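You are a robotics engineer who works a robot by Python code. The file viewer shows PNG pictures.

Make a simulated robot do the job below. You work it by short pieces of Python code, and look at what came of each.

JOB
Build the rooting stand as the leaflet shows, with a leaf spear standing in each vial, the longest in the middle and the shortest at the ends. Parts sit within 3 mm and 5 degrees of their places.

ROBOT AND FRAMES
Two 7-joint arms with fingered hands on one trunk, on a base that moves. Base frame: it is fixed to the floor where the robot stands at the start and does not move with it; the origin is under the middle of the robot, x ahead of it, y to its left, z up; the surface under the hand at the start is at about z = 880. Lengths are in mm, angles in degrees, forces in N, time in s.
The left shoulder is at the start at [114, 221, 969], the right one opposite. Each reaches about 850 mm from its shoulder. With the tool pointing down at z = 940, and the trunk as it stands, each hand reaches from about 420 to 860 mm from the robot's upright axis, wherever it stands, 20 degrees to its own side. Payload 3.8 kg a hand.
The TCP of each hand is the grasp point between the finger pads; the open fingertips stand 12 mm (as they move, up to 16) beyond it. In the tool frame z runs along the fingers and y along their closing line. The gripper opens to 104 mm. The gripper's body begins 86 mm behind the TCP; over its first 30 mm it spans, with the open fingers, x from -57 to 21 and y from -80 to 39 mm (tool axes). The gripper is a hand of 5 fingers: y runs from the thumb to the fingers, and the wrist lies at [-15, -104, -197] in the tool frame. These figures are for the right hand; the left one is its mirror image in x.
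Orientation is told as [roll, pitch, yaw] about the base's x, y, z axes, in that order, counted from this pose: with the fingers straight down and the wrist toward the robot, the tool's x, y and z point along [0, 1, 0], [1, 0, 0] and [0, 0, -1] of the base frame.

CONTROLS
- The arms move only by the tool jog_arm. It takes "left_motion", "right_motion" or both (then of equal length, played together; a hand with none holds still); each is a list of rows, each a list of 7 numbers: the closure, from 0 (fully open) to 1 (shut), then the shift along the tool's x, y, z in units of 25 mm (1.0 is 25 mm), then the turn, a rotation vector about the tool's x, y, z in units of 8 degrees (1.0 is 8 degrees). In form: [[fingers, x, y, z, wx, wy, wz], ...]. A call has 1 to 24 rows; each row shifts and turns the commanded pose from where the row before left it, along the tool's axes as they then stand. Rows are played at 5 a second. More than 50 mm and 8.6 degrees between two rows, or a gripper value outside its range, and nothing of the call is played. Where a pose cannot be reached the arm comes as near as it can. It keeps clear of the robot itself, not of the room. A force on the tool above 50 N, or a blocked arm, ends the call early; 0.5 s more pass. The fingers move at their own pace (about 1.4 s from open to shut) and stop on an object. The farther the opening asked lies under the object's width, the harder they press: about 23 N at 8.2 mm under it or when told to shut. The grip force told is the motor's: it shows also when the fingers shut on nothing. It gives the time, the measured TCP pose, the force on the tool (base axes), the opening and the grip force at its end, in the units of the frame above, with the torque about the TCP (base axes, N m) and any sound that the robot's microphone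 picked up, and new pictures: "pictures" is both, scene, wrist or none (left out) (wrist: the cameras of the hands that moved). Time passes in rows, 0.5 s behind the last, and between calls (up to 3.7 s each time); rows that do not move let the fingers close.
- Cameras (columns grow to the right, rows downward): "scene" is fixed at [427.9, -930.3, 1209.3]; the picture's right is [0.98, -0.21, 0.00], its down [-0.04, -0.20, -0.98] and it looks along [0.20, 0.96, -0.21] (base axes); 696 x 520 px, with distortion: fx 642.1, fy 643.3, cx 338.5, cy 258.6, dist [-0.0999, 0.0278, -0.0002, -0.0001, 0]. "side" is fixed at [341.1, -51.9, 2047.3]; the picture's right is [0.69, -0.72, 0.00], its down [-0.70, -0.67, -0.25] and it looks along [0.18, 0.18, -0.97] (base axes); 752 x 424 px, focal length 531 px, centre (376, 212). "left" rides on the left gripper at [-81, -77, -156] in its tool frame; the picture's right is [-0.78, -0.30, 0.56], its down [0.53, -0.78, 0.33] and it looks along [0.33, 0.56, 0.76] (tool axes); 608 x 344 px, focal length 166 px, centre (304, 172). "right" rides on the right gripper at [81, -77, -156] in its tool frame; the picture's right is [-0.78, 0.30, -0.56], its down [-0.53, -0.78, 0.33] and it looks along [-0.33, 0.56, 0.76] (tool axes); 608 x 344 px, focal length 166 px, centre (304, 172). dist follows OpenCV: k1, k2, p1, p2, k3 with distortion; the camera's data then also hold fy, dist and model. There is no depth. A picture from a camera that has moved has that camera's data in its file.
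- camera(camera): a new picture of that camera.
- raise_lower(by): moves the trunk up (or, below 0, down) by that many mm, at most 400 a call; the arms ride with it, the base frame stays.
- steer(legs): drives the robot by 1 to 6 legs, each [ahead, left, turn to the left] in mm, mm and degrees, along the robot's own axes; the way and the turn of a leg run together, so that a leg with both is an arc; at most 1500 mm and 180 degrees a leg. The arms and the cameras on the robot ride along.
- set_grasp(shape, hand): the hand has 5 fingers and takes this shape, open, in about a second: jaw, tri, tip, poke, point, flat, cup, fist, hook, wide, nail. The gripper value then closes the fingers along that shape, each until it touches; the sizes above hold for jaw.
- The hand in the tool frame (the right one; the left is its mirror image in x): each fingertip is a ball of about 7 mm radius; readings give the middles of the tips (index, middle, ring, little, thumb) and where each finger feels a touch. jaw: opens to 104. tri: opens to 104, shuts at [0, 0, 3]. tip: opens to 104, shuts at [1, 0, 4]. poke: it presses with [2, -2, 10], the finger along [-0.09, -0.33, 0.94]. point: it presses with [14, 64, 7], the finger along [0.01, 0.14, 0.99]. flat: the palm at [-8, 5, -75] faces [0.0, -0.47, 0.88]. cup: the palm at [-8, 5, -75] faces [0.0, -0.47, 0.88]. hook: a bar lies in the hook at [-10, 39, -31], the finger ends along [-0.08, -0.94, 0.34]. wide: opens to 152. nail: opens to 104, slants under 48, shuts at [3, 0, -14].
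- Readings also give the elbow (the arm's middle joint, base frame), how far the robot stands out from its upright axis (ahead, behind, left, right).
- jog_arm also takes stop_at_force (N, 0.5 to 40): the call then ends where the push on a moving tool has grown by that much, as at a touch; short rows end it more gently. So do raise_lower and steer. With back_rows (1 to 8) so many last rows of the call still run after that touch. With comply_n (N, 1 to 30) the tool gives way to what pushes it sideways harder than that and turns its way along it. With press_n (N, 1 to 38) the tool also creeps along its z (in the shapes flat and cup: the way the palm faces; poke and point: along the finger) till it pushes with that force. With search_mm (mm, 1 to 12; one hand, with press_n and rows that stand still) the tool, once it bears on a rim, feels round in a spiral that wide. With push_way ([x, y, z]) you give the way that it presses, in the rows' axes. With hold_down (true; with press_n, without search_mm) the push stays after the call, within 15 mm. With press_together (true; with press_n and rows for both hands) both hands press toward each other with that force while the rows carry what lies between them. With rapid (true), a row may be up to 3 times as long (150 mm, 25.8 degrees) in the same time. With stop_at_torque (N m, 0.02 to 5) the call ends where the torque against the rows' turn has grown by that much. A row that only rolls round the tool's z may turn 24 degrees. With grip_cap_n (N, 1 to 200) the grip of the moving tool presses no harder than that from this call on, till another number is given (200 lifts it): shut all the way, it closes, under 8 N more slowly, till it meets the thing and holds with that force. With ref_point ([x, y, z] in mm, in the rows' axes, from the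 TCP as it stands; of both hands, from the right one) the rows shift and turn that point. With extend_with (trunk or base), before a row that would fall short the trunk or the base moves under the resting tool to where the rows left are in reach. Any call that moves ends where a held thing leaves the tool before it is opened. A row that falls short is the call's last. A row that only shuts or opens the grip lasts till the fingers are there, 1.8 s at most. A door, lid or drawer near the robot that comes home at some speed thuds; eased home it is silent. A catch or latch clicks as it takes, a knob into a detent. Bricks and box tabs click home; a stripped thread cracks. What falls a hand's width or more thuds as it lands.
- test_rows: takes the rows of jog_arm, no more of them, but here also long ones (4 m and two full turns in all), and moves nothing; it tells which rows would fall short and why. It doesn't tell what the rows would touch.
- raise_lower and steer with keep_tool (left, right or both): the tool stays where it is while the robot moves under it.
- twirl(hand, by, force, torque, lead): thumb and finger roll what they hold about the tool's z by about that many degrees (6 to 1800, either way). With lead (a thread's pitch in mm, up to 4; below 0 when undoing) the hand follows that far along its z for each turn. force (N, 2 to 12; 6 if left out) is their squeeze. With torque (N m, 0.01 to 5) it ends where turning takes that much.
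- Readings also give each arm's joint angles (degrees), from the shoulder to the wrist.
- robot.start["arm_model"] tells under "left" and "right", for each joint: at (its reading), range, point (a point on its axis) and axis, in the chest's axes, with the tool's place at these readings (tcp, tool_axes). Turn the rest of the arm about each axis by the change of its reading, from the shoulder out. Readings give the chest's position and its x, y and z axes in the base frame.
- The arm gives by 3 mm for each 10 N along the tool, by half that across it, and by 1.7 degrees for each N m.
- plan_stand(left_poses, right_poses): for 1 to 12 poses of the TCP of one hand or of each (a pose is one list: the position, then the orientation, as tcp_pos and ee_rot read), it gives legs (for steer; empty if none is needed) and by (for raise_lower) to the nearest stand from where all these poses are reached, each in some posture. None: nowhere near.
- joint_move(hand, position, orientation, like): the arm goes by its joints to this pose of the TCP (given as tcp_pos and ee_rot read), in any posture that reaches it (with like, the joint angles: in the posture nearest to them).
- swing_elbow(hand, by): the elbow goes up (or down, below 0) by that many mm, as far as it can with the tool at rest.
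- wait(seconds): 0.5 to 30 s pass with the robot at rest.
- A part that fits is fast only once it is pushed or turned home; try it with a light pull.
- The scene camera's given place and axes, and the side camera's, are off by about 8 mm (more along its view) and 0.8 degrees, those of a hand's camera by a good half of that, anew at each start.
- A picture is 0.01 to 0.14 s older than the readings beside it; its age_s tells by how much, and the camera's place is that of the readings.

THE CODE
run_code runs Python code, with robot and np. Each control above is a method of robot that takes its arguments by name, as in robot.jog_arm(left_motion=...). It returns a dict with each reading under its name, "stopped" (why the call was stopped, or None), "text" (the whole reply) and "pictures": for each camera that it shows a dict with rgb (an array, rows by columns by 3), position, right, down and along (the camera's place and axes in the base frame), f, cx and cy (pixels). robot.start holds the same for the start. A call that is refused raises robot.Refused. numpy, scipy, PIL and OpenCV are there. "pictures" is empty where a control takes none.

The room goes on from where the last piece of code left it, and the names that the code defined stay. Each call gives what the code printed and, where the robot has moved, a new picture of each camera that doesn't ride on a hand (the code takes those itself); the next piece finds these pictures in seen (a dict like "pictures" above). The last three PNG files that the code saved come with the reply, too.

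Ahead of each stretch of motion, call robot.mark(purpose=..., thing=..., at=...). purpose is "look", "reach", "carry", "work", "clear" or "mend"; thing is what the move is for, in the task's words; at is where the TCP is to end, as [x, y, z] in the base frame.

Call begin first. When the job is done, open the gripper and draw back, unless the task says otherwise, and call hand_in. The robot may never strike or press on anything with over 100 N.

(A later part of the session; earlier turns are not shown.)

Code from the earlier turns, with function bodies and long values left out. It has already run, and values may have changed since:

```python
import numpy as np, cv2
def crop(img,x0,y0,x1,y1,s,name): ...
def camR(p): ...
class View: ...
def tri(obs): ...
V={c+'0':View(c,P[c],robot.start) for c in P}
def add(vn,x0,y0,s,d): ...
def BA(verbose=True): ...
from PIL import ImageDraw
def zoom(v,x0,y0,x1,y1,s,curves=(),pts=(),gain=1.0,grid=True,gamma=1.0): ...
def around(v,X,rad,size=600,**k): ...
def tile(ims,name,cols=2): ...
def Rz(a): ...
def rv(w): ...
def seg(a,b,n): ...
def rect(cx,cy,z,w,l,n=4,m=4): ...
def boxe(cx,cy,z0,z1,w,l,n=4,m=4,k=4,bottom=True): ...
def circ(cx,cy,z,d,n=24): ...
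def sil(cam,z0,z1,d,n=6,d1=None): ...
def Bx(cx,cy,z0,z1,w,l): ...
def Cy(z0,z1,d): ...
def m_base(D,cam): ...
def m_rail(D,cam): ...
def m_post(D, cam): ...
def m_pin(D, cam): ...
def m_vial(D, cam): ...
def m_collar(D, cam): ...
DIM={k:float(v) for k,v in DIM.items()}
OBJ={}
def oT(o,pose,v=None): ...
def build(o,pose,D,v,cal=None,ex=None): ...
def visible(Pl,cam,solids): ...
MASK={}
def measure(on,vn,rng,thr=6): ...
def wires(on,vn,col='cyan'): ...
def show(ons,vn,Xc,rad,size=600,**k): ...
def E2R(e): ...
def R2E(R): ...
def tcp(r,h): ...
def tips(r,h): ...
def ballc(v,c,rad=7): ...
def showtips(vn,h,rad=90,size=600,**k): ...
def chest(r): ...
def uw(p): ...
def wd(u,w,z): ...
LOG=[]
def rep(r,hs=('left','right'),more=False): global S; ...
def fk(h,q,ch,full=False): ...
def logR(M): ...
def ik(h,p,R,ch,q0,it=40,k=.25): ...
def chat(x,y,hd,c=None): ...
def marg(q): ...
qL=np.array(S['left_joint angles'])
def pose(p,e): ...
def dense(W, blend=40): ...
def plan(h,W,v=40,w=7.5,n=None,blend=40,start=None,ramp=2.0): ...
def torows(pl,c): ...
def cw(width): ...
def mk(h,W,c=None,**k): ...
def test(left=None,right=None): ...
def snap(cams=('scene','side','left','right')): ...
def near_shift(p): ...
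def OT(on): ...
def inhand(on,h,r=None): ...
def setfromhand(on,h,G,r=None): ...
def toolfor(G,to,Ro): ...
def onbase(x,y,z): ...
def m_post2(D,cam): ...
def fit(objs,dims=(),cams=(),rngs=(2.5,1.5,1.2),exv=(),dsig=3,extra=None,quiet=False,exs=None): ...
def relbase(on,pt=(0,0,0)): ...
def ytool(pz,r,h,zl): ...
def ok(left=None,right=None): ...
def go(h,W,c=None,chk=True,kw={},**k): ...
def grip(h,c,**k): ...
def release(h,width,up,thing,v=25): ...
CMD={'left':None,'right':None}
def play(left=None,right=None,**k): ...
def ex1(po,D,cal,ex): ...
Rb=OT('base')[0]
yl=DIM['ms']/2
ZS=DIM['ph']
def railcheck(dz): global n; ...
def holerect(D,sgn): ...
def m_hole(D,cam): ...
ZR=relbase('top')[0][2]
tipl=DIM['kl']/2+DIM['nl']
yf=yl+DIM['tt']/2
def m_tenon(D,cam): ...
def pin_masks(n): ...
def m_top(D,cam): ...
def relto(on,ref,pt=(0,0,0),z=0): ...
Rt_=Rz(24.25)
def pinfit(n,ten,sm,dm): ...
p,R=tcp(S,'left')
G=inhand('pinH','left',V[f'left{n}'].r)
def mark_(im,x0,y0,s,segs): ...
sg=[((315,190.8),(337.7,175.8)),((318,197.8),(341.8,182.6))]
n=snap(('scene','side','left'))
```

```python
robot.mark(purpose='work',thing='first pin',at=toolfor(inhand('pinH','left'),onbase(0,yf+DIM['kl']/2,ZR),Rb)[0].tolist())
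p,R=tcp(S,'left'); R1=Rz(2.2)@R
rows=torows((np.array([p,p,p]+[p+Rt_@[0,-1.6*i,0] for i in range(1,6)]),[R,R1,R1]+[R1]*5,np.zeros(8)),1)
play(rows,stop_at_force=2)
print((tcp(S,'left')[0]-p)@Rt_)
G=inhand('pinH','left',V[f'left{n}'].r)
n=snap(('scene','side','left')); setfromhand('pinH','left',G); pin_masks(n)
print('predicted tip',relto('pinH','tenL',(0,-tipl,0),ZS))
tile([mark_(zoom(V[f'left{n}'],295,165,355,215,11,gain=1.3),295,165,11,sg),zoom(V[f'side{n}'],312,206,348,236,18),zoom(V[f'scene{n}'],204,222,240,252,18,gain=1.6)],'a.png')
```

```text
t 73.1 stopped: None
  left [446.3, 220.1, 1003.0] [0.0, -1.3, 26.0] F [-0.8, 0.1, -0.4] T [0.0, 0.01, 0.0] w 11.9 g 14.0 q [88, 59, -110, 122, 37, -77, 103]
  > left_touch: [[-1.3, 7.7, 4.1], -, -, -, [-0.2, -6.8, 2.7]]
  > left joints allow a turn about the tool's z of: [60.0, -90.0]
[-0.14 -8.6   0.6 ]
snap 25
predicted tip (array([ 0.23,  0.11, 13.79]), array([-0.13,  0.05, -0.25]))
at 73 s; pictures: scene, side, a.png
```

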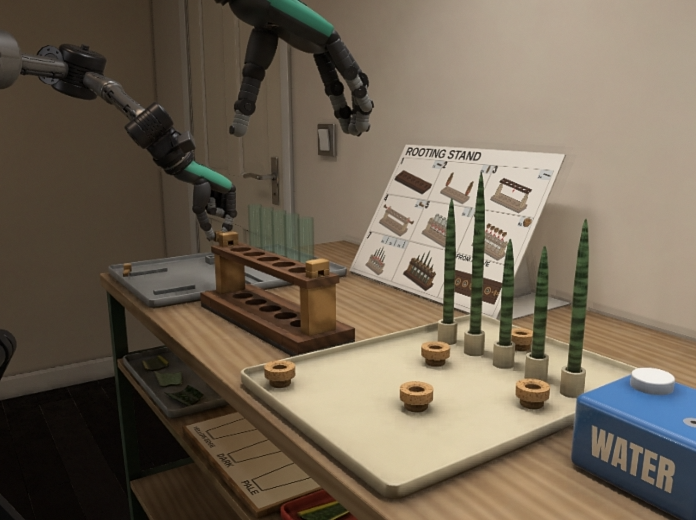

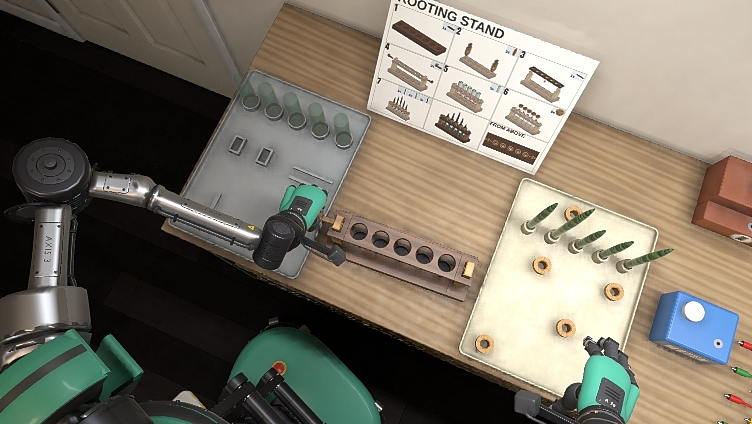

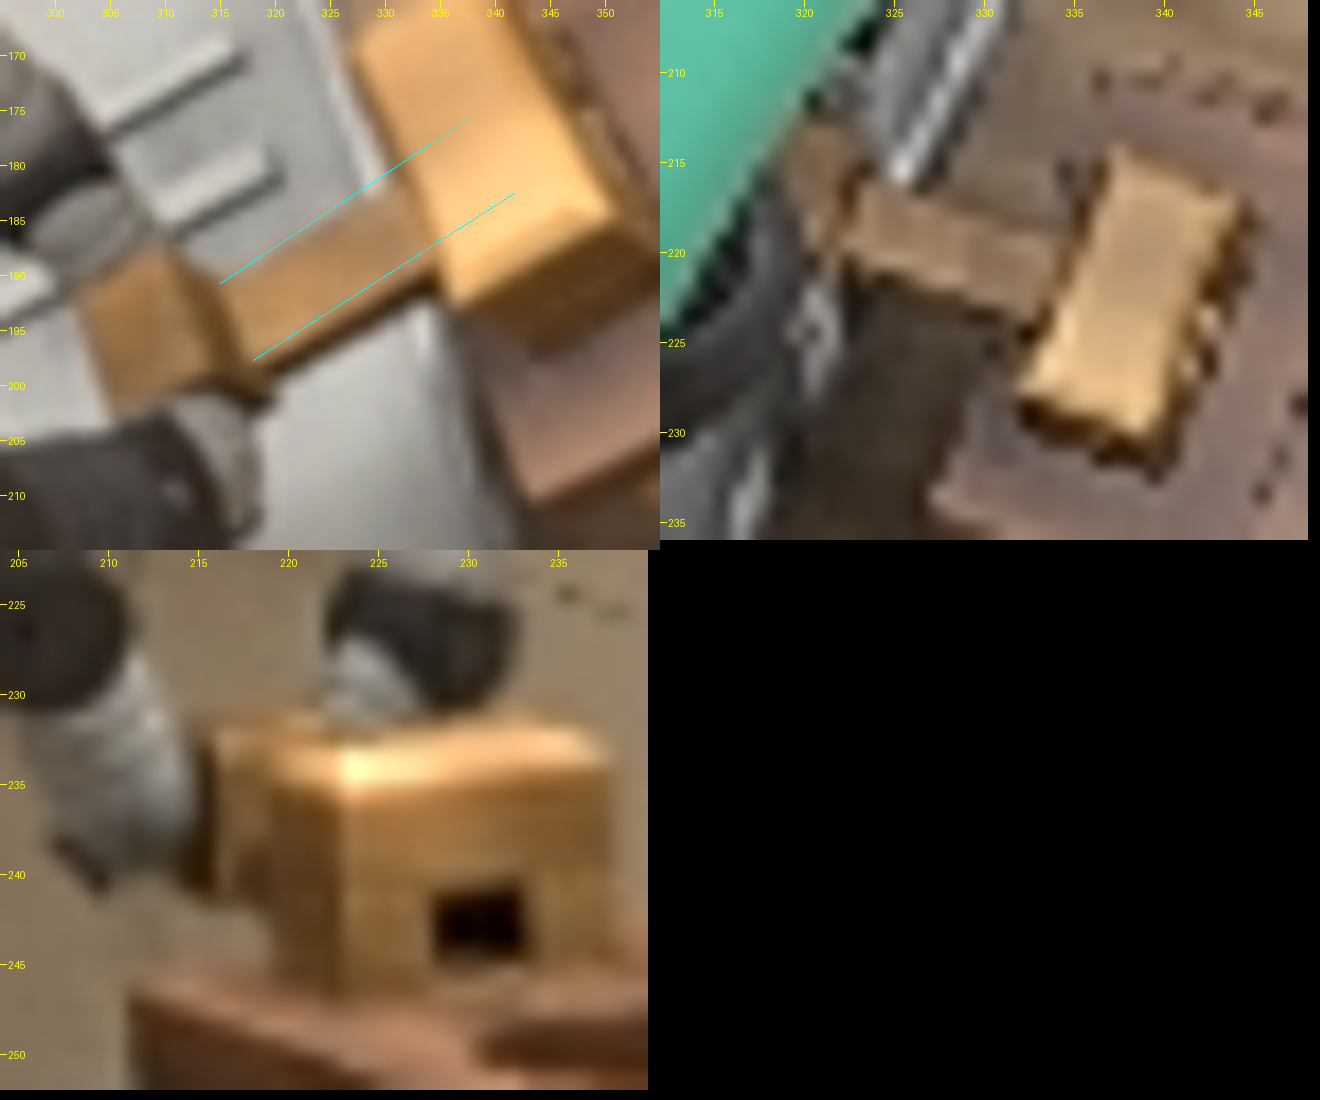

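```python
p,R=tcp(S,'left')
play(mk('left',[(p+Rt_@[0,-26.5,-.5],R)],v=3.5,ramp=1),stop_at_force=3)
print((tcp(S,'left')[0]-p)@Rt_)
n=snap(('scene','side','left')); setfromhand('pinH','left',G)
print('predicted head',relto('pinH','tenL',(0,0,0),ZS),'home',DIM['tt']/2+DIM['kl']/2)
tile([show(['pinH','tenL','top'],f'{c}{n}',onbase(0,yl,ZR+8),42,450,gain=1.4) for c in ['scene','side','left']]+[around(V[f'{c}{n}'],onbase(0,yl,ZR+8),42,450,gain=1.4) for c in ['scene','side','left']],'a.png',3)
```

```text
t 75.9 stopped: None
  left [455.5, 196.0, 1002.4] [-0.2, -1.3, 26.1] F [-0.1, 1.0, -0.5] T [-0.03, 0.02, -0.01] w 11.9 g 14.2 q [87, 54, -108, 119, 38, -79, 104]
  > left_touch: [[0.6, 8.4, 4.0], -, -, -, [-0.4, -7.9, 3.3]]
  > left joints allow a turn about the tool's z of: [70.0, -90.0]
[ -1.51 -25.75  -0.6 ]
snap 26
predicted head (array([-1.1 , 12.79, 13.21]), array([-0.33,  0.04, -0.15])) home 13.954865599470278
at 76 s; pictures: scene, side, a.png
```

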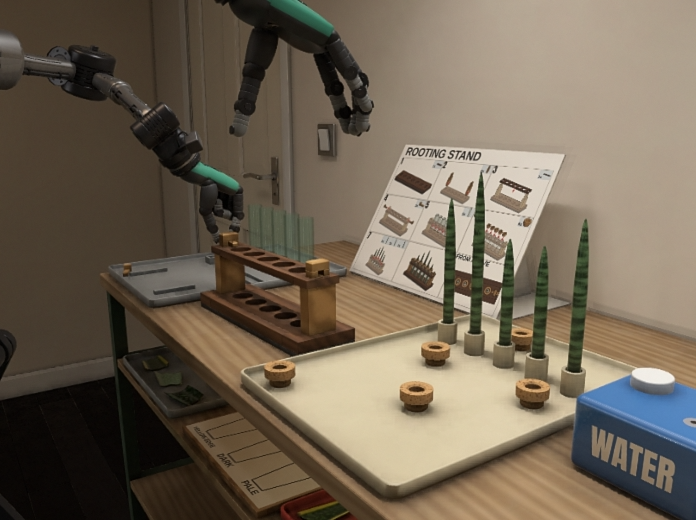

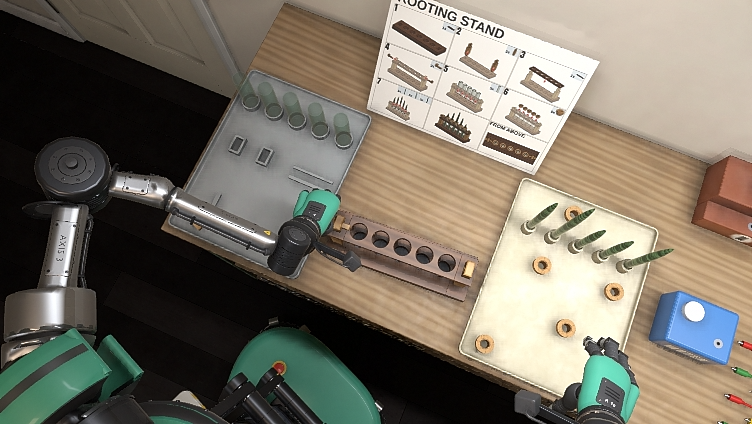

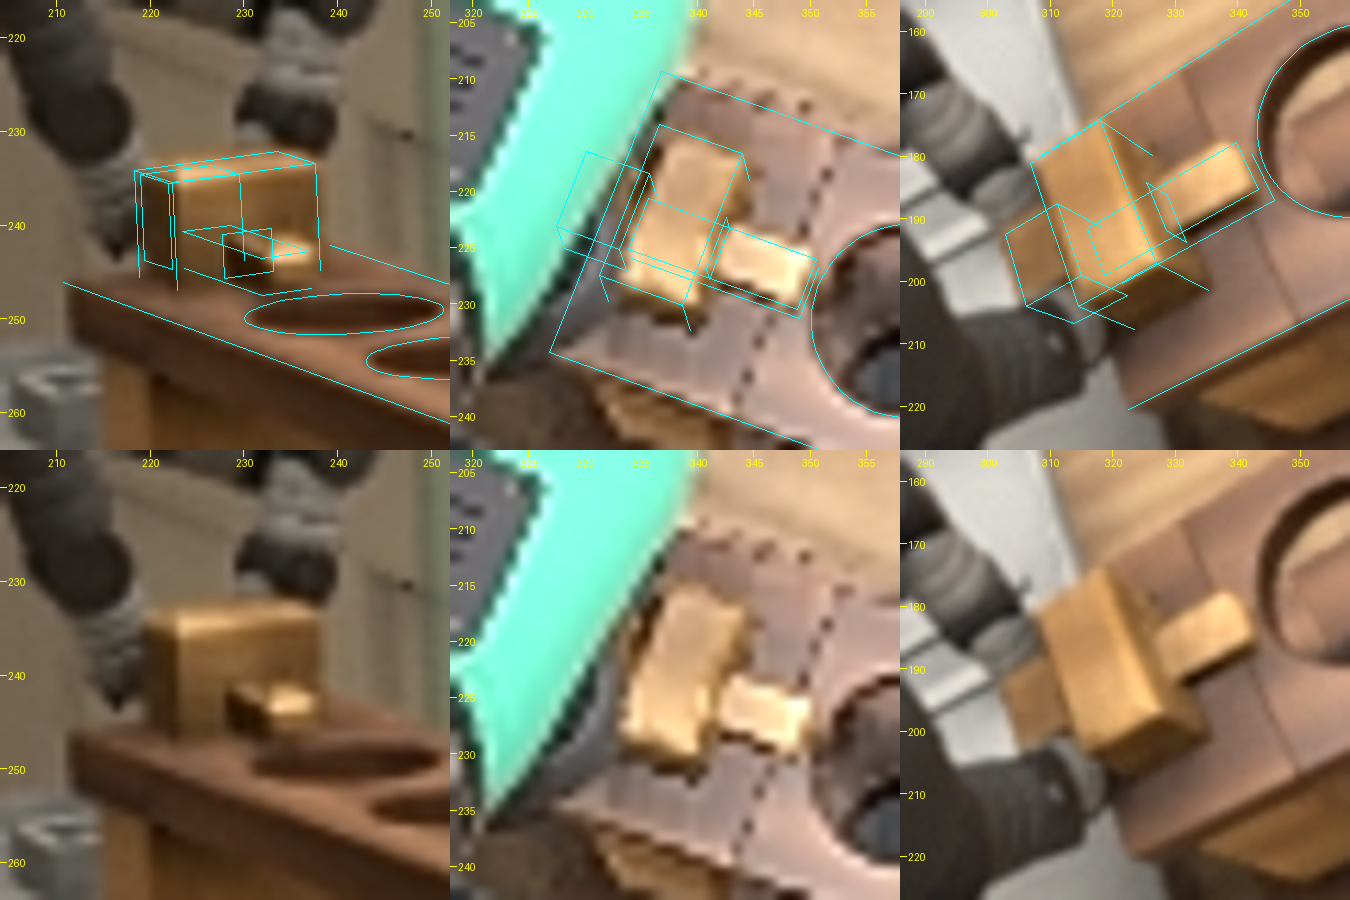

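```python
p,R=tcp(S,'left'); robot.mark(purpose='clear',thing='first pin',at=(p+Rt_@[0,14,45]).tolist())
play([[cw(27),0,0,0,0,0,0]]+mk('left',[(p+Rt_@[0,14,45],R)],c=cw(27),v=22,ramp=1))
Rp_,tp_=OT('pinB')
for uv in [(203.5,225),(220,194)]: print('rib',(V['side2'].onz(uv,892)-tp_)@Rp_)
for uv in [(170,222),(185,231),(178,205)]: print('rim',(V['side2'].onz(uv,900)-tp_)@Rp_)
pg=tp_+Rp_@[0,1.2,0]; RB=E2R([0,0,OBJ['pinB']['pose'][5]])@rv([-1.5,0,0])
rows=mk('left',[(np.r_[pg[:2]+[25,-35],1010],RB),(np.r_[pg[:2],926],RB)],blend=60)
test(rows)
def track(h,pl,ch,q0,k=.05):
    q=np.array(q0,float);out=[]
    for p_,R_ in zip(pl[0],pl[1]): q,e=ik(h,p_,R_,ch,q,it=14,k=k); out.append((np.round(q).astype(int).tolist(),round(e,1)))
    return out
n=snap(('scene','side'))
tile([around(V[f'{c}{n}'],onbase(0,yl,ZR+8),42,450,gain=1.3) for c in ['scene','side']],'a.png')
```

```text
t 78.1 stopped: None
  left [449.7, 208.4, 1047.2] [0.0, -1.4, 26.0] F [0.6, 0.5, -0.7] T [0.01, 0.0, 0.03] w 26.5 g 0.0 q [92, 58, -106, 124, 43, -81, 100]
  > left joints allow a turn about the tool's z of: [240.0, -90.0]
rib [ 11.29 -36.21   6.09]
rib [83.43 -5.43  6.09]
rim [-37.75  16.84  14.09]
rim [-26.21 -22.07  14.09]
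rim [-0.79 35.59 14.09]
[12] every row is in reach
left fingertips at the last pose, as now bent (base frame): [[275.0, 453.0, 922.0], [250.0, 462.0, 972.0], [247.0, 480.0, 981.0], [246.0, 491.0, 987.0], [233.0, 455.0, 922.0]]
snap 27
at 78 s; pictures: scene, side, a.png
```

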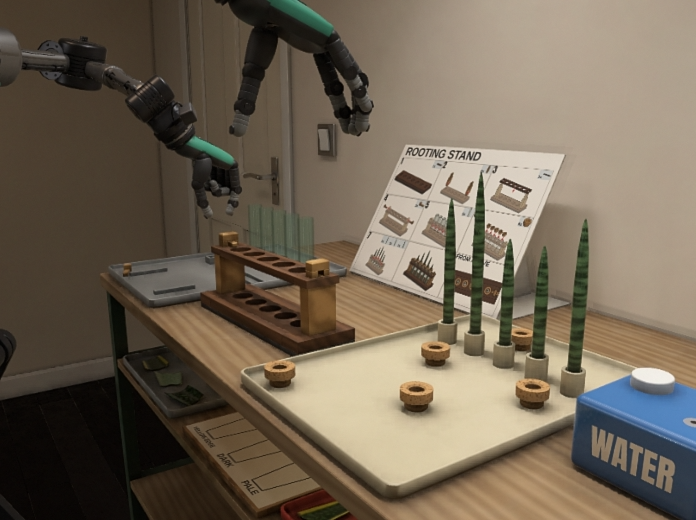

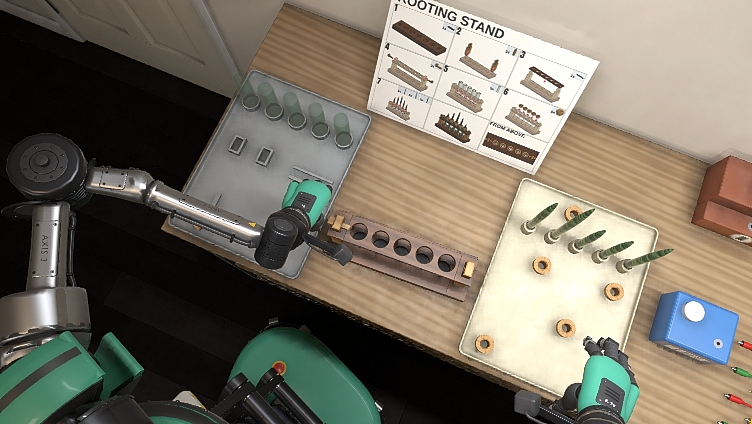

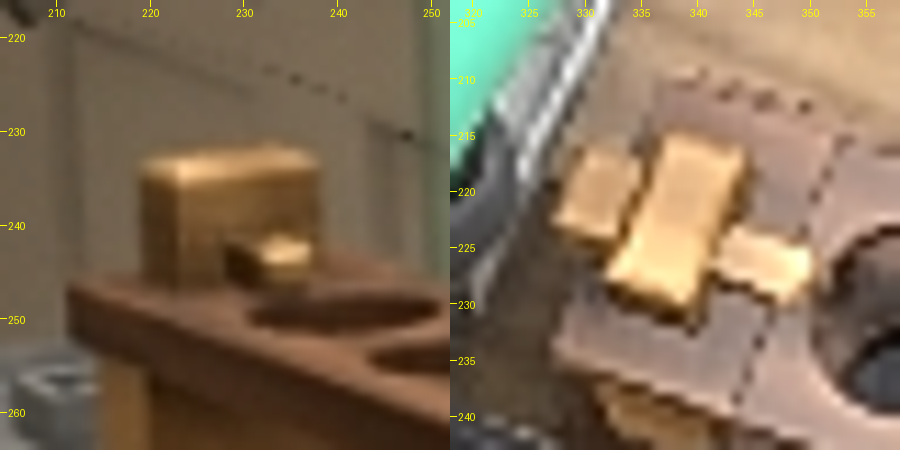

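```python
robot.mark(purpose='reach',thing='second pin',at=[pg[0],pg[1],899])
go('left',[(np.r_[pg[:2]+[25,-35],1010],RB),(np.r_[pg[:2],924],RB)],c=cw(23),blend=60,start=CMD['left'],chk=False,kw=dict(more=True))
n=snap(('scene','left'))
OBJ['pinB']['views']=['scene27','side27','left2','left11',f'left{n}']
MASK[('pinB',f'left{n}')]=[[(290,208),(310,206),(318,208),(324,216),(322,230),(290,235)]]
fit(['pinB'],rngs=(2,1.2),exv=[f'left{n}']); print(inhand('pinB','left')[1])
tile([around(V[f'{c}{n}'],tp_+[0,-5,15],60,650,gain=1.6,curves=wires('pinB',f'{c}{n}')+[ballc(V[f'{c}{n}'],q) for q in tips(S,'left')[[0,4]]]) for c in ['scene','left']],'a.png')
```

```text
t 80.9 stopped: None
  left [253.2, 454.9, 926.1] [0.3, -1.3, -2.7] F [-0.2, -0.3, -0.2] T [0.0, 0.01, -0.01] w 20.4 g 0.2 q [78, 118, -123, 122, 48, -13, 26]
   tips [[-1.3, 18.1, 3.6], [8.3, -3.9, -46.2], [25.1, -6.8, -54.9], [36.1, -7.9, -62.0], [0.2, -19.7, 3.0]]
  > left joints allow a turn about the tool's z of: [0.0, -40.0]
snap 28
pinB [254.24 453.22 886.37   0.     0.    -2.09] sd [0.15 0.16 0.24 0.38]
left28 [ 0.43  0.06 -0.06 -0.01  0.06 -0.01]
pinB/scene27:51,0.30 pinB/side27:48,0.45 pinB/left2:52,0.32 pinB/left11:49,0.34 pinB/left28:50,0.28
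[-1.84  0.22 39.73]
at 81 s; pictures: scene, side, a.png
```

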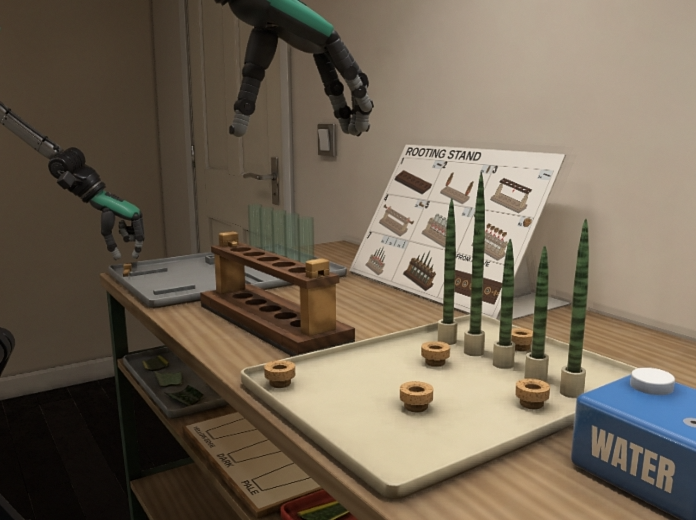

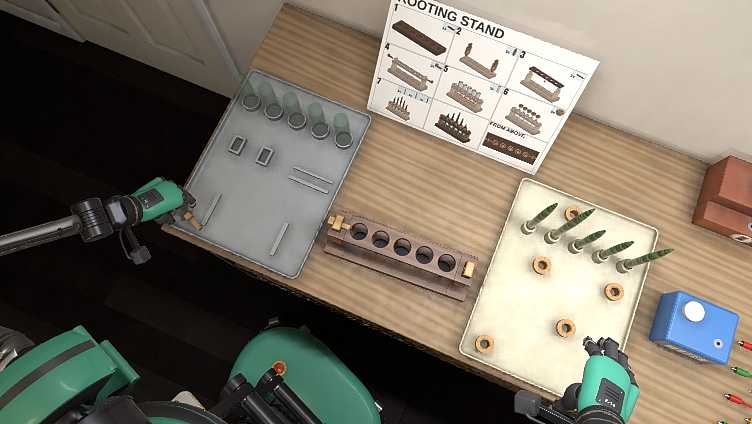

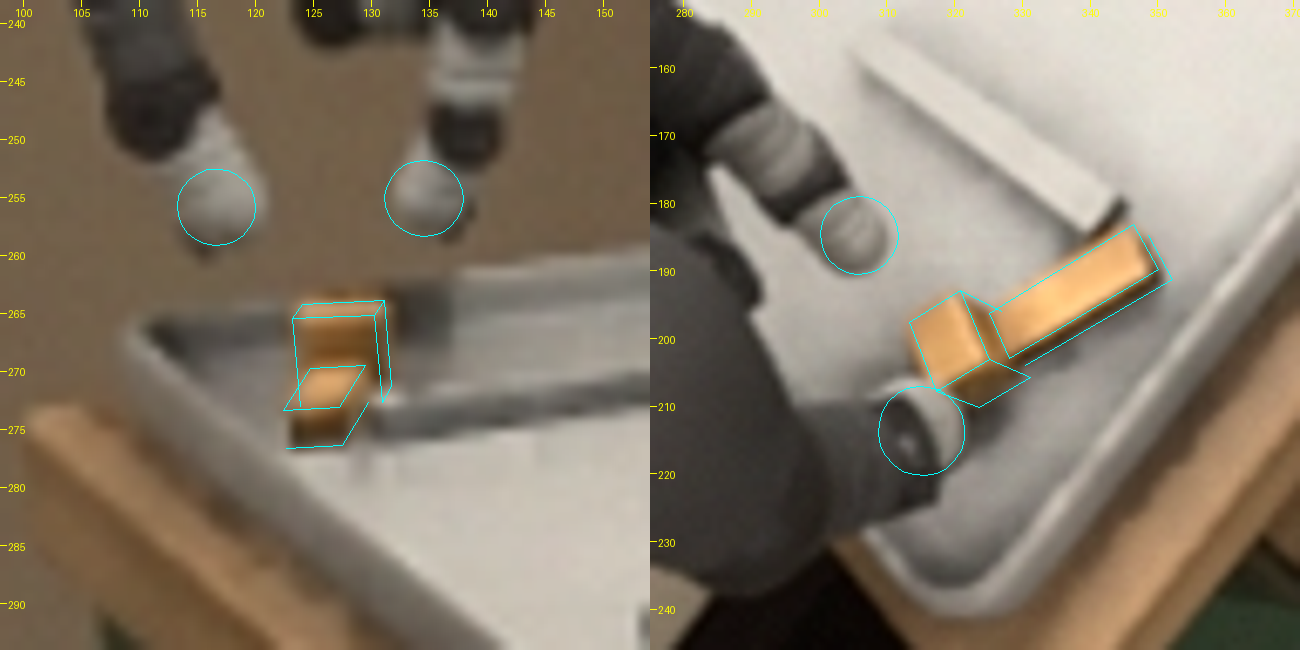

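```python
p,R=tcp(S,'left')
play(mk('left',[(np.r_[p[:2]+[.3,-.2],900.2],R)],v=8,ramp=1),stop_at_force=3,more=True)
if not S['stopped']:
    play([[1,0,0,0,0,0,0]],grip_cap_n=16,more=True)
n=snap(('scene','left'))
print(inhand('pinB','left')[1])
tile([around(V[f'{c}{n}'],tp_+[0,-10,10],42,650,gain=1.6,curves=wires('pinB',f'{c}{n}')) for c in ['scene','left']],'a.png')
```

```text
t 82.5 stopped: None
  left [254.3, 455.3, 899.3] [0.4, -1.3, -2.7] F [0.0, -0.8, -0.1] T [-0.01, -0.01, -0.01] w 20.4 g 0.0 q [86, 116, -132, 119, 42, -13, 30]
   tips [[-1.3, 18.1, 3.6], [8.3, -3.9, -46.2], [25.1, -6.8, -54.9], [36.1, -7.9, -62.0], [0.2, -19.7, 3.0]]
  > left joints allow a turn about the tool's z of: [0.0, -130.0]
t 83.5 stopped: None
  left [254.2, 455.4, 899.4] [0.3, -1.4, -2.6] F [-0.8, -0.4, -0.2] T [0.01, 0.02, 0.02] w 10.1 g 15.5 q [86, 116, -132, 119, 42, -13, 30]
   tips [[-2.6, 10.6, 3.9], [7.8, -3.7, -50.0], [25.0, -6.6, -57.9], [36.2, -8.7, -64.4], [-0.8, -14.0, 2.5]]
  > left_mean force: [0.17, 0.43, 0.17]
  > left_touch: [[-1.8, 6.8, 4.0], -, -, -, [0.0, -8.6, 3.1]]
  > right_mean force: [-0.05, -0.03, 0.06]
  > left joints allow a turn about the tool's z of: [0.0, -130.0]
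snap 29
[-2.25 -0.18 13.02]
at 83 s; pictures: scene, side, a.png
```

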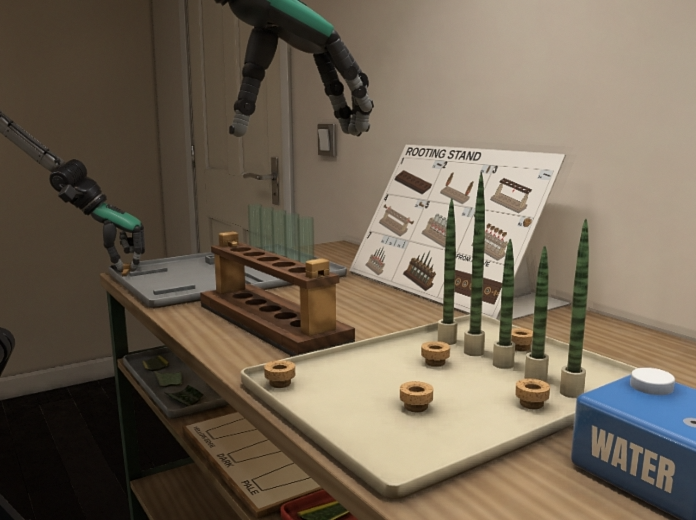

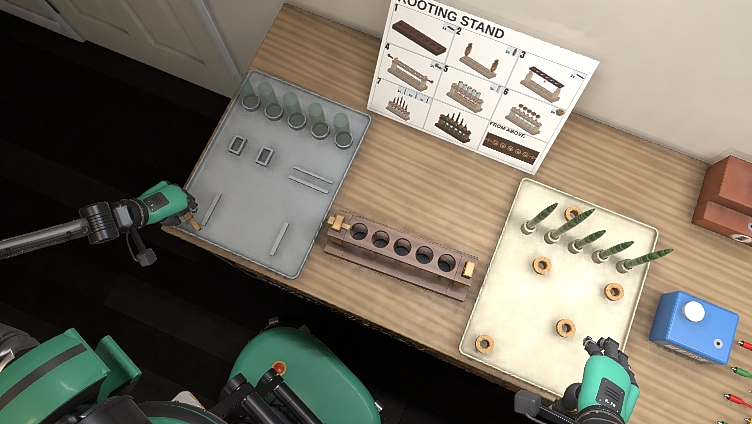

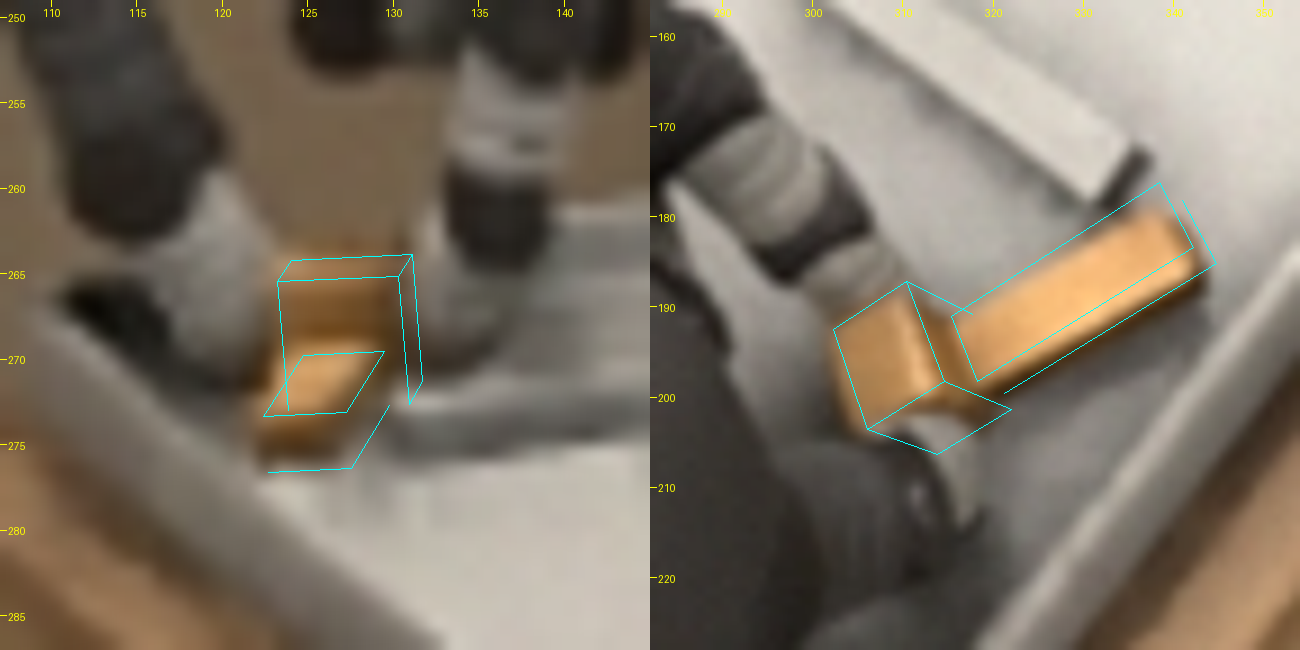

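```python
OBJ['pinB']['views']=['scene29','left29']; MASK[('pinB','left29')]=[[(295,206),(308,201),(316,201),(322,208),(320,218),(295,222)]]
fit(['pinB'],rngs=(2.5,1.5,1.2)); G=inhand('pinB','left'); print(G)
Rpr=Rz(24.3+180)
preR=toolfor(G,onbase(.4,-(yf+tipl+12),ZR+4),Rpr); finR=toolfor(G,onbase(.4,-(yf+6),ZR+1),Rpr); print(preR[0],R2E(preR[1]),finR[0])
PS=[preR,finR,(preR[0]+[0,0,60],preR[1])]+[pose(np.r_[OBJ[k]['pose'][:2],z],[0,0,10]) for k in('v1','v5') for z in(1005,1145)]+[pose(onbase(0,y,z),[0,0,5]) for y in(94,-94) for z in(100,235)]
CH0=(chest(S)[0]-[3.1,1.1,0],chest(S)[1]); res=[]
for u in [15,35]:
  for w in [-130,-170,-210]:
    for hd in [0,-6,-12]:
        st=(*wd(u,w,0)[:2],hd); ch=chat(*st); o=[];qs=[]
        for p_,R_ in PS:
            q,e=ik('left',p_,R_,ch,qL,it=60,k=.1); o.append(round(marg(q)) if e<1 else -round(e)); qs.append(q)
        res.append((min(o),np.round(st).tolist(),(u,w),o,qs))
res.sort(key=lambda a:-a[0])
for a in res[:7]: print(a[:4])
for q in res[0][4]: print(np.round(q))
```

```text
pinB [253.56 454.22 886.54   0.     0.    -5.46] sd [0.32 0.27 0.25 0.82]
pinB/scene29:52,0.17 pinB/left29:46,0.19
(array([[-0.05,  1.  ,  0.01],
       [ 1.  ,  0.05,  0.02],
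       [ 0.02,  0.01, -1.  ]]), array([-1.28, -0.9 , 12.84]))
[ 601.62 -124.25 1004.3 ] [   0.3    -1.4  -152.84] [ 583.26  -83.73 1001.3 ]
(6, [108.0, -184.0, 0.0], (35, -210), [14, 17, 11, 21, 35, 44, 50, 12, 6, 24, 19])
(3, [89.0, -191.0, -12.0], (15, -210), [19, 22, 16, 13, 36, 39, 48, 8, 3, 18, 13])
(2, [75.0, -153.0, -12.0], (15, -170), [17, 20, 14, 25, 47, 40, 49, 8, 2, 23, 18])
(2, [94.0, -146.0, -6.0], (35, -170), [15, 19, 13, 32, 47, 42, 49, 8, 2, 24, 19])
(2, [108.0, -184.0, -6.0], (35, -210), [18, 21, 15, 20, 42, 41, 49, 8, 2, 19, 14])
(-2, [89.0, -191.0, -6.0], (15, -210), [15, 18, 12, -2, 30, 42, 49, 12, 6, 23, 18])
(-5, [61.0, -116.0, -12.0], (15, -130), [-5, 18, 9, 28, 46, 41, 49, 9, 3, 28, 23])
[  79.    4.  -93.   30.  118. -101. -127.]
[  80.   17.  -95.   48.  120.  -98. -123.]
[  85.    9.  -93.   39.  122. -104. -120.]
[ 68.  69. -87.  23. 133. -49. -52.]
[ 97.  78. -96.  37. 112. -60. -37.]
[  84.   77. -103.   80.   79.  -35.   20.]
[ 99.  81. -97.  84.  82. -55.  16.]
[  82.   93. -107.  132.   38.  -50.   65.]
[101.  99. -97. 138.  64. -67.  49.]
[  84.   54. -104.  120.   38.  -68.   86.]
[ 101.   57. -100.  125.   59.  -76.   78.]
at 83 s; pictures: none, as the robot has not moved
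```

```python
robot.mark(purpose='carry',thing='second pin',at=finR[0].tolist())
p,R=tcp(S,'left')
go('left',[(p+[0,0,70],R),(np.array([350,370,1075.]),Rz(-28)@R),(np.array([425,220,1075.]),Rz(-72)@R)],v=[25,42,42],blend=[40,80],start=CMD['left'])
print(S['left_elbow'],S['stands out'])
r=rep(robot.steer(legs=[[88,-148,-8]])); CMD['left']=CMD['right']=None
print(r['robot x, y, heading'],r['chest position'])
rows=mk('left',[(preR[0]+Rb@[0,-12,62],preR[1]),(preR[0]+Rb@[0,-6,8],preR[1]),preR],v=[35,18,8],blend=[28,6])
test(rows)
for x in track('left',plan('left',[(preR[0]+Rb@[0,-12,62],preR[1]),preR]),chest(S),S['left_joint angles'])[::3]: print(x)
```

```text
t 86.9 stopped: None
  left [426.2, 220.1, 1076.6] [0.2, -1.2, -74.6] F [-0.1, 0.2, 0.2] T [-0.01, 0.0, -0.01] w 9.2 g 16.3 q [70, 72, -76, 108, 110, -59, -48]
  > left_touch: [[-1.1, 6.8, 3.8], -, -, -, [-1.6, -8.6, 3.1]]
  > left joints allow a turn about the tool's z of: [150.0, -180.0]
[123.3, 491.8, 1295.0] [599.0, 317.0, 560.0, 552.0]
t 89.0 stopped: None
  left [528.0, 5.8, 1075.4] [0.4, -1.2, -82.5] F [0.3, -0.1, -0.1] T [-0.01, -0.01, 0.0] w 9.1 g 16.1 q [70, 73, -76, 108, 110, -59, -48]
  right [555.2, -512.7, 1198.9] [0.1, -0.1, 1.8] F [-0.1, -0.1, 0.4] T [0.0, 0.0, 0.0] w 103.6 g 0.1 q [103, 70, -92, 105, -100, 64, -152]
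  > left_touch: [[-1.7, 6.9, 3.5], -, -, -, [0.1, -8.5, 2.7]]
[78.4, -152.0, -8.2] [49.7, -149.9, 1326.8]
[16] every row is in reach
left fingertips at the last pose, as now bent (base frame): [[592.0, -129.0, 1002.0], [609.0, -130.0, 1064.0], [619.0, -144.0, 1071.0], [625.0, -154.0, 1077.0], [614.0, -118.0, 1002.0]]
([70, 72, -76, 108, 110, -59, -49], np.float64(0.0))
([71, 61, -74, 97, 113, -68, -62], np.float64(0.0))
([74, 43, -75, 78, 115, -84, -81], np.float64(0.0))
([78, 23, -77, 52, 114, -99, -104], np.float64(0.0))
([78, 7, -82, 27, 110, -104, -124], np.float64(0.0))
at 89 s; pictures: scene, side
```

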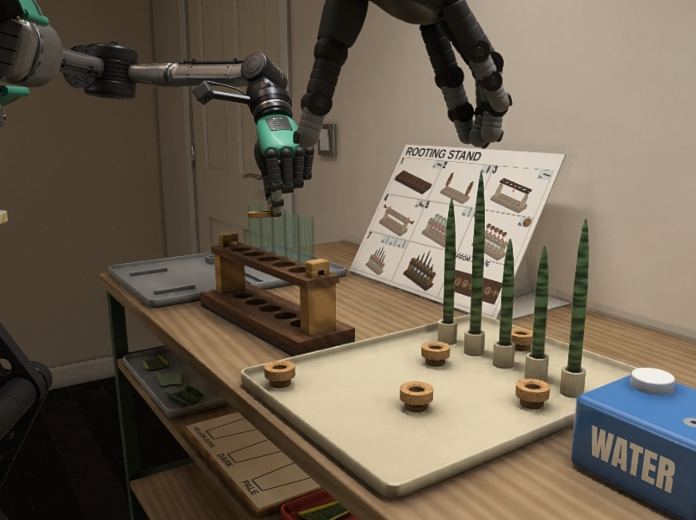

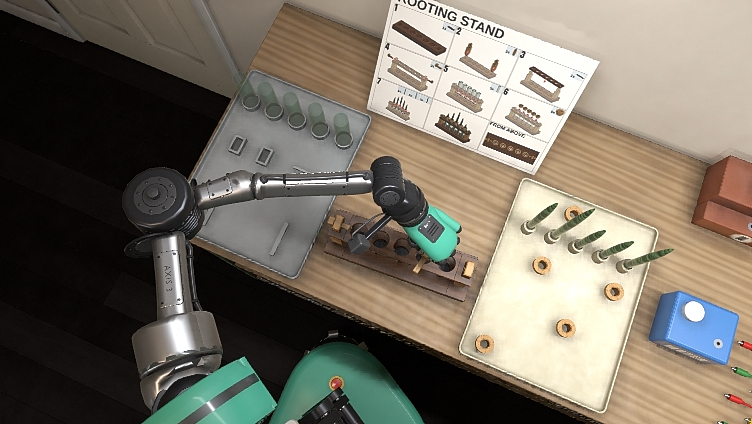

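```python
n=snap()
OBJ['top']['views']=[f'left{n}']; OBJ['top']['free']=[]
MASK[f'left{n}']=[[(0,130),(265,130),(310,165),(345,178),(345,192),(322,205),(318,222),(288,240),(240,230),(0,344)]]
for k in range(1,5): OBJ[f'k{k}_']=dict(OBJ[f'k{k}'],views=[f'right{n}'],free=[])
fit(['top','k1_','k2_','k3_'],exv=[f'left{n}',f'right{n}'],rngs=(2.5,1.5),exs=[3,3,3,.2,.2,.2])
for h in('left','right'): v=V[f'{h}{n}']; print(h,'camera shift',v.R0@v.ex[:3],v.R0@v.ex[3:])
play(rows,more=True)
n=snap()
OBJ['pinH']=dict(model=m_pin,pose=None,views=[],free=[0,1,2,3,4,5]); setfromhand('pinH','left',G)
tile([show(['pinH','tenR','top'],f'{c}{n}',onbase(0,-yf-22,ZR+8),48,650,gain=1.3) for c in ['scene','side','left','right']],'a.png')
```

```text
snap 30
left30 [-0.47 -0.79 -0.66 -0.   -0.05 -0.04]
right30 [-0.29 -1.35  0.41  0.03 -0.01  0.02]
top/left30:116,0.17 k1_/right30:60,0.19 k2_/right30:67,0.22 k3_/right30:60,0.23
left camera shift [-0.24 -0.4   1.04] [-0.04 -0.02  0.05]
right camera shift [ 1.16  0.86 -0.02] [ 0.03 -0.02  0.01]
t 92.6 stopped: None
  left [602.9, -123.1, 1004.5] [0.5, -1.4, -152.6] F [0.4, -0.1, -0.3] T [-0.05, -0.02, -0.02] w 8.7 g 15.9 q [76, 8, -80, 27, 108, -103, -124]
   tips [[-1.5, 12.4, 5.7], [8.6, -2.4, -59.6], [24.9, -3.2, -65.4], [36.8, -5.4, -71.3], [-0.9, -12.9, 4.3]]
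  > left_touch: [[-1.8, 8.4, 4.3], -, -, -, [-0.9, -8.3, 2.7]]
  > left joints allow a turn about the tool's z of: [0.0, -280.0]
snap 31
at 93 s; pictures: scene, side, a.png
```

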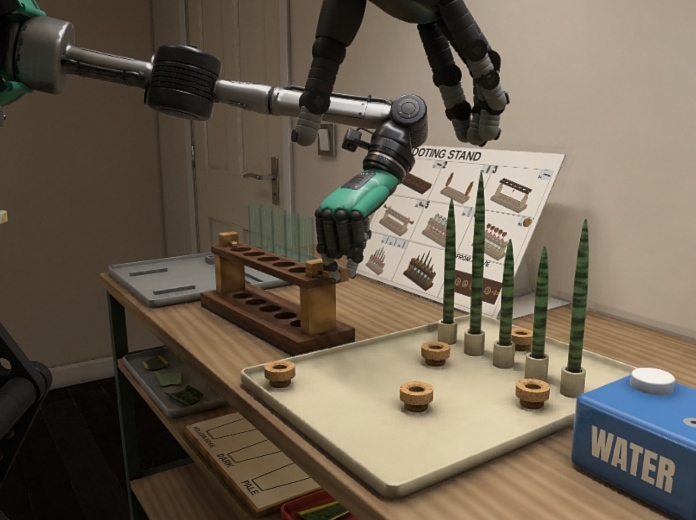

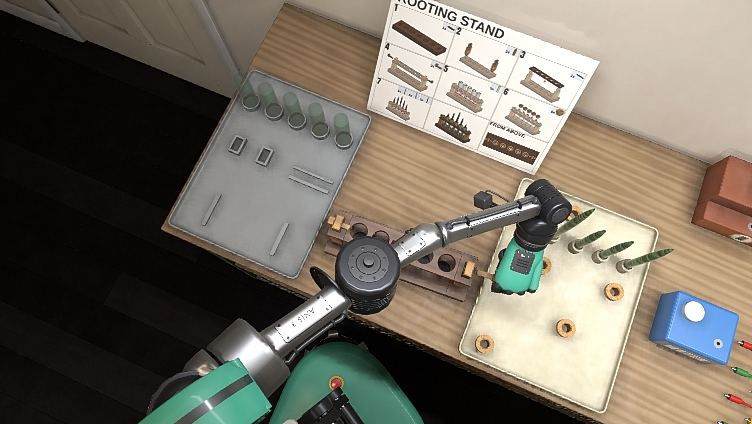

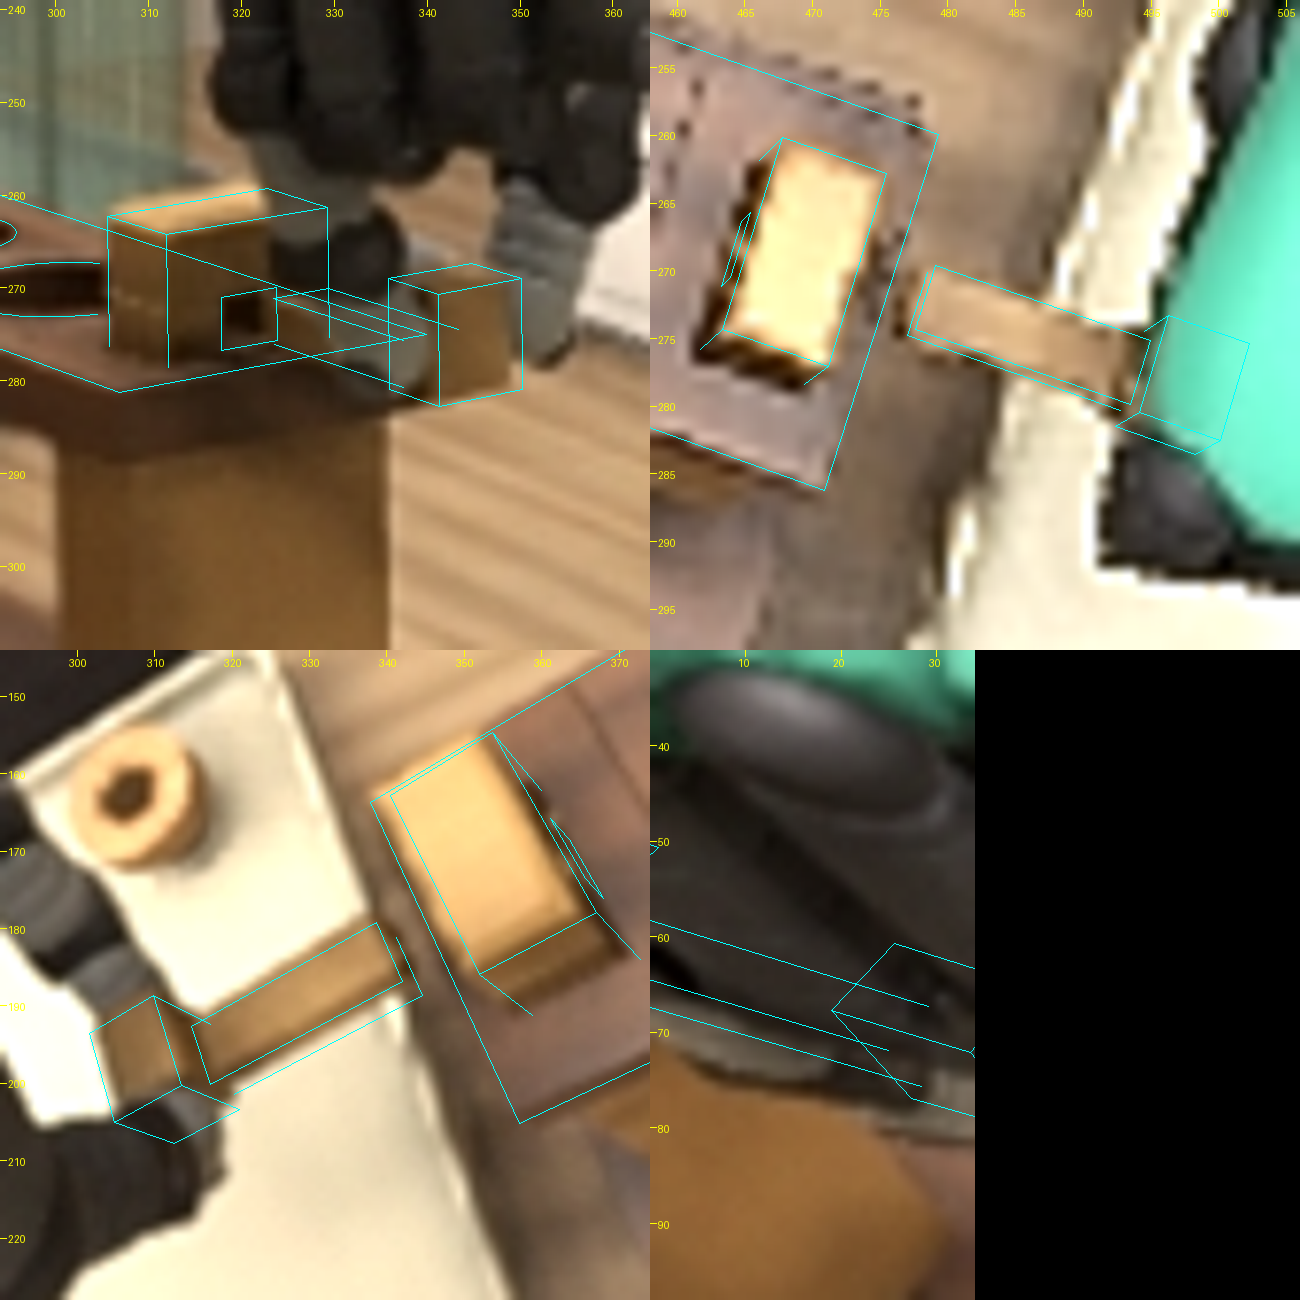

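```python
OBJ['top']['views']=['scene30','side30','scene27','side27']; OBJ['top']['free']=[0,1,2,5]
MASK[('top','side30')]=[[(345,225),(400,200),(465,225),(460,268),(412,275),(345,255)]]
OBJ['tenR']['views']=['scene30','side30','scene27','side27']; OBJ['tenR']['free']=[0,1,2,5]; OBJ['tenR']['pose'][:3]+=OT('tenR')[0]@[0,0,90]-[0,0,90]; OBJ['tenR']['pose'][3:5]=0
fit(['top','tenR'],rngs=(1.5,1.2)); print(relto('tenR','top')[0],-yl)
pin_masks(31); OBJ['pinH']['free']=[0,1,2,5]; OBJ['pinH']['pose'][3:5]=[.2,0]
SMR=[[(324,255),(340.5,262),(340.5,283),(328,280),(327,272)],[(346,255),(362,255),(362,282),(349.5,280),(348.5,268)]]; DMR=[[(492,282),(494,272),(510,260),(510,300),(490,300)]]
pinfit(31,'tenR',SMR,DMR)
tile([show(['pinH','tenR','top'],f'{c}{n}',onbase(0,-yf-22,ZR+8),36,650,gain=1.5) for c in ['scene','side','left']]+[around(V[f'scene{n}'],onbase(0,-yf-22,ZR+8),36,650,gain=2)],'a.png')
```

```text
top [520.55  55.76 987.37   0.     0.    24.15] sd [0.11 0.15 0.08 0.09]
tenR [577.42 -69.47 905.37   0.     0.    25.12] sd [0.16 0.21 0.17 0.81]
top/scene30:156,0.19 top/side30:21,0.19 top/scene27:157,0.09 top/side27:176,0.16 tenR/scene30:48,0.17 tenR/side30:43,0.45 tenR/scene27:49,0.17 tenR/side27:45,0.46
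[   0.66 -137.53  -82.  ] -137.78198300454625
left31 [ 1.14  0.61 -0.32 -0.    0.01  0.09]
top/left31:115,0.21 tenR/left31:34,0.38
camera shift [ 0.94  0.72 -0.63]
pinH [ 602.34 -120.14  991.67    0.2     0.   -153.72] sd [0.28 0.26 0.25 0.74]
pinH/scene31:19,0.40 pinH/side31:27,0.24 pinH/left31:47,0.14
tip (array([  0.27, -17.99,  16.58]), array([   0.2 ,    0.  , -178.84])) head [  1.05 -56.46  16.71] [-2.99 -1.18 12.78]
at 93 s; pictures: a.png
```

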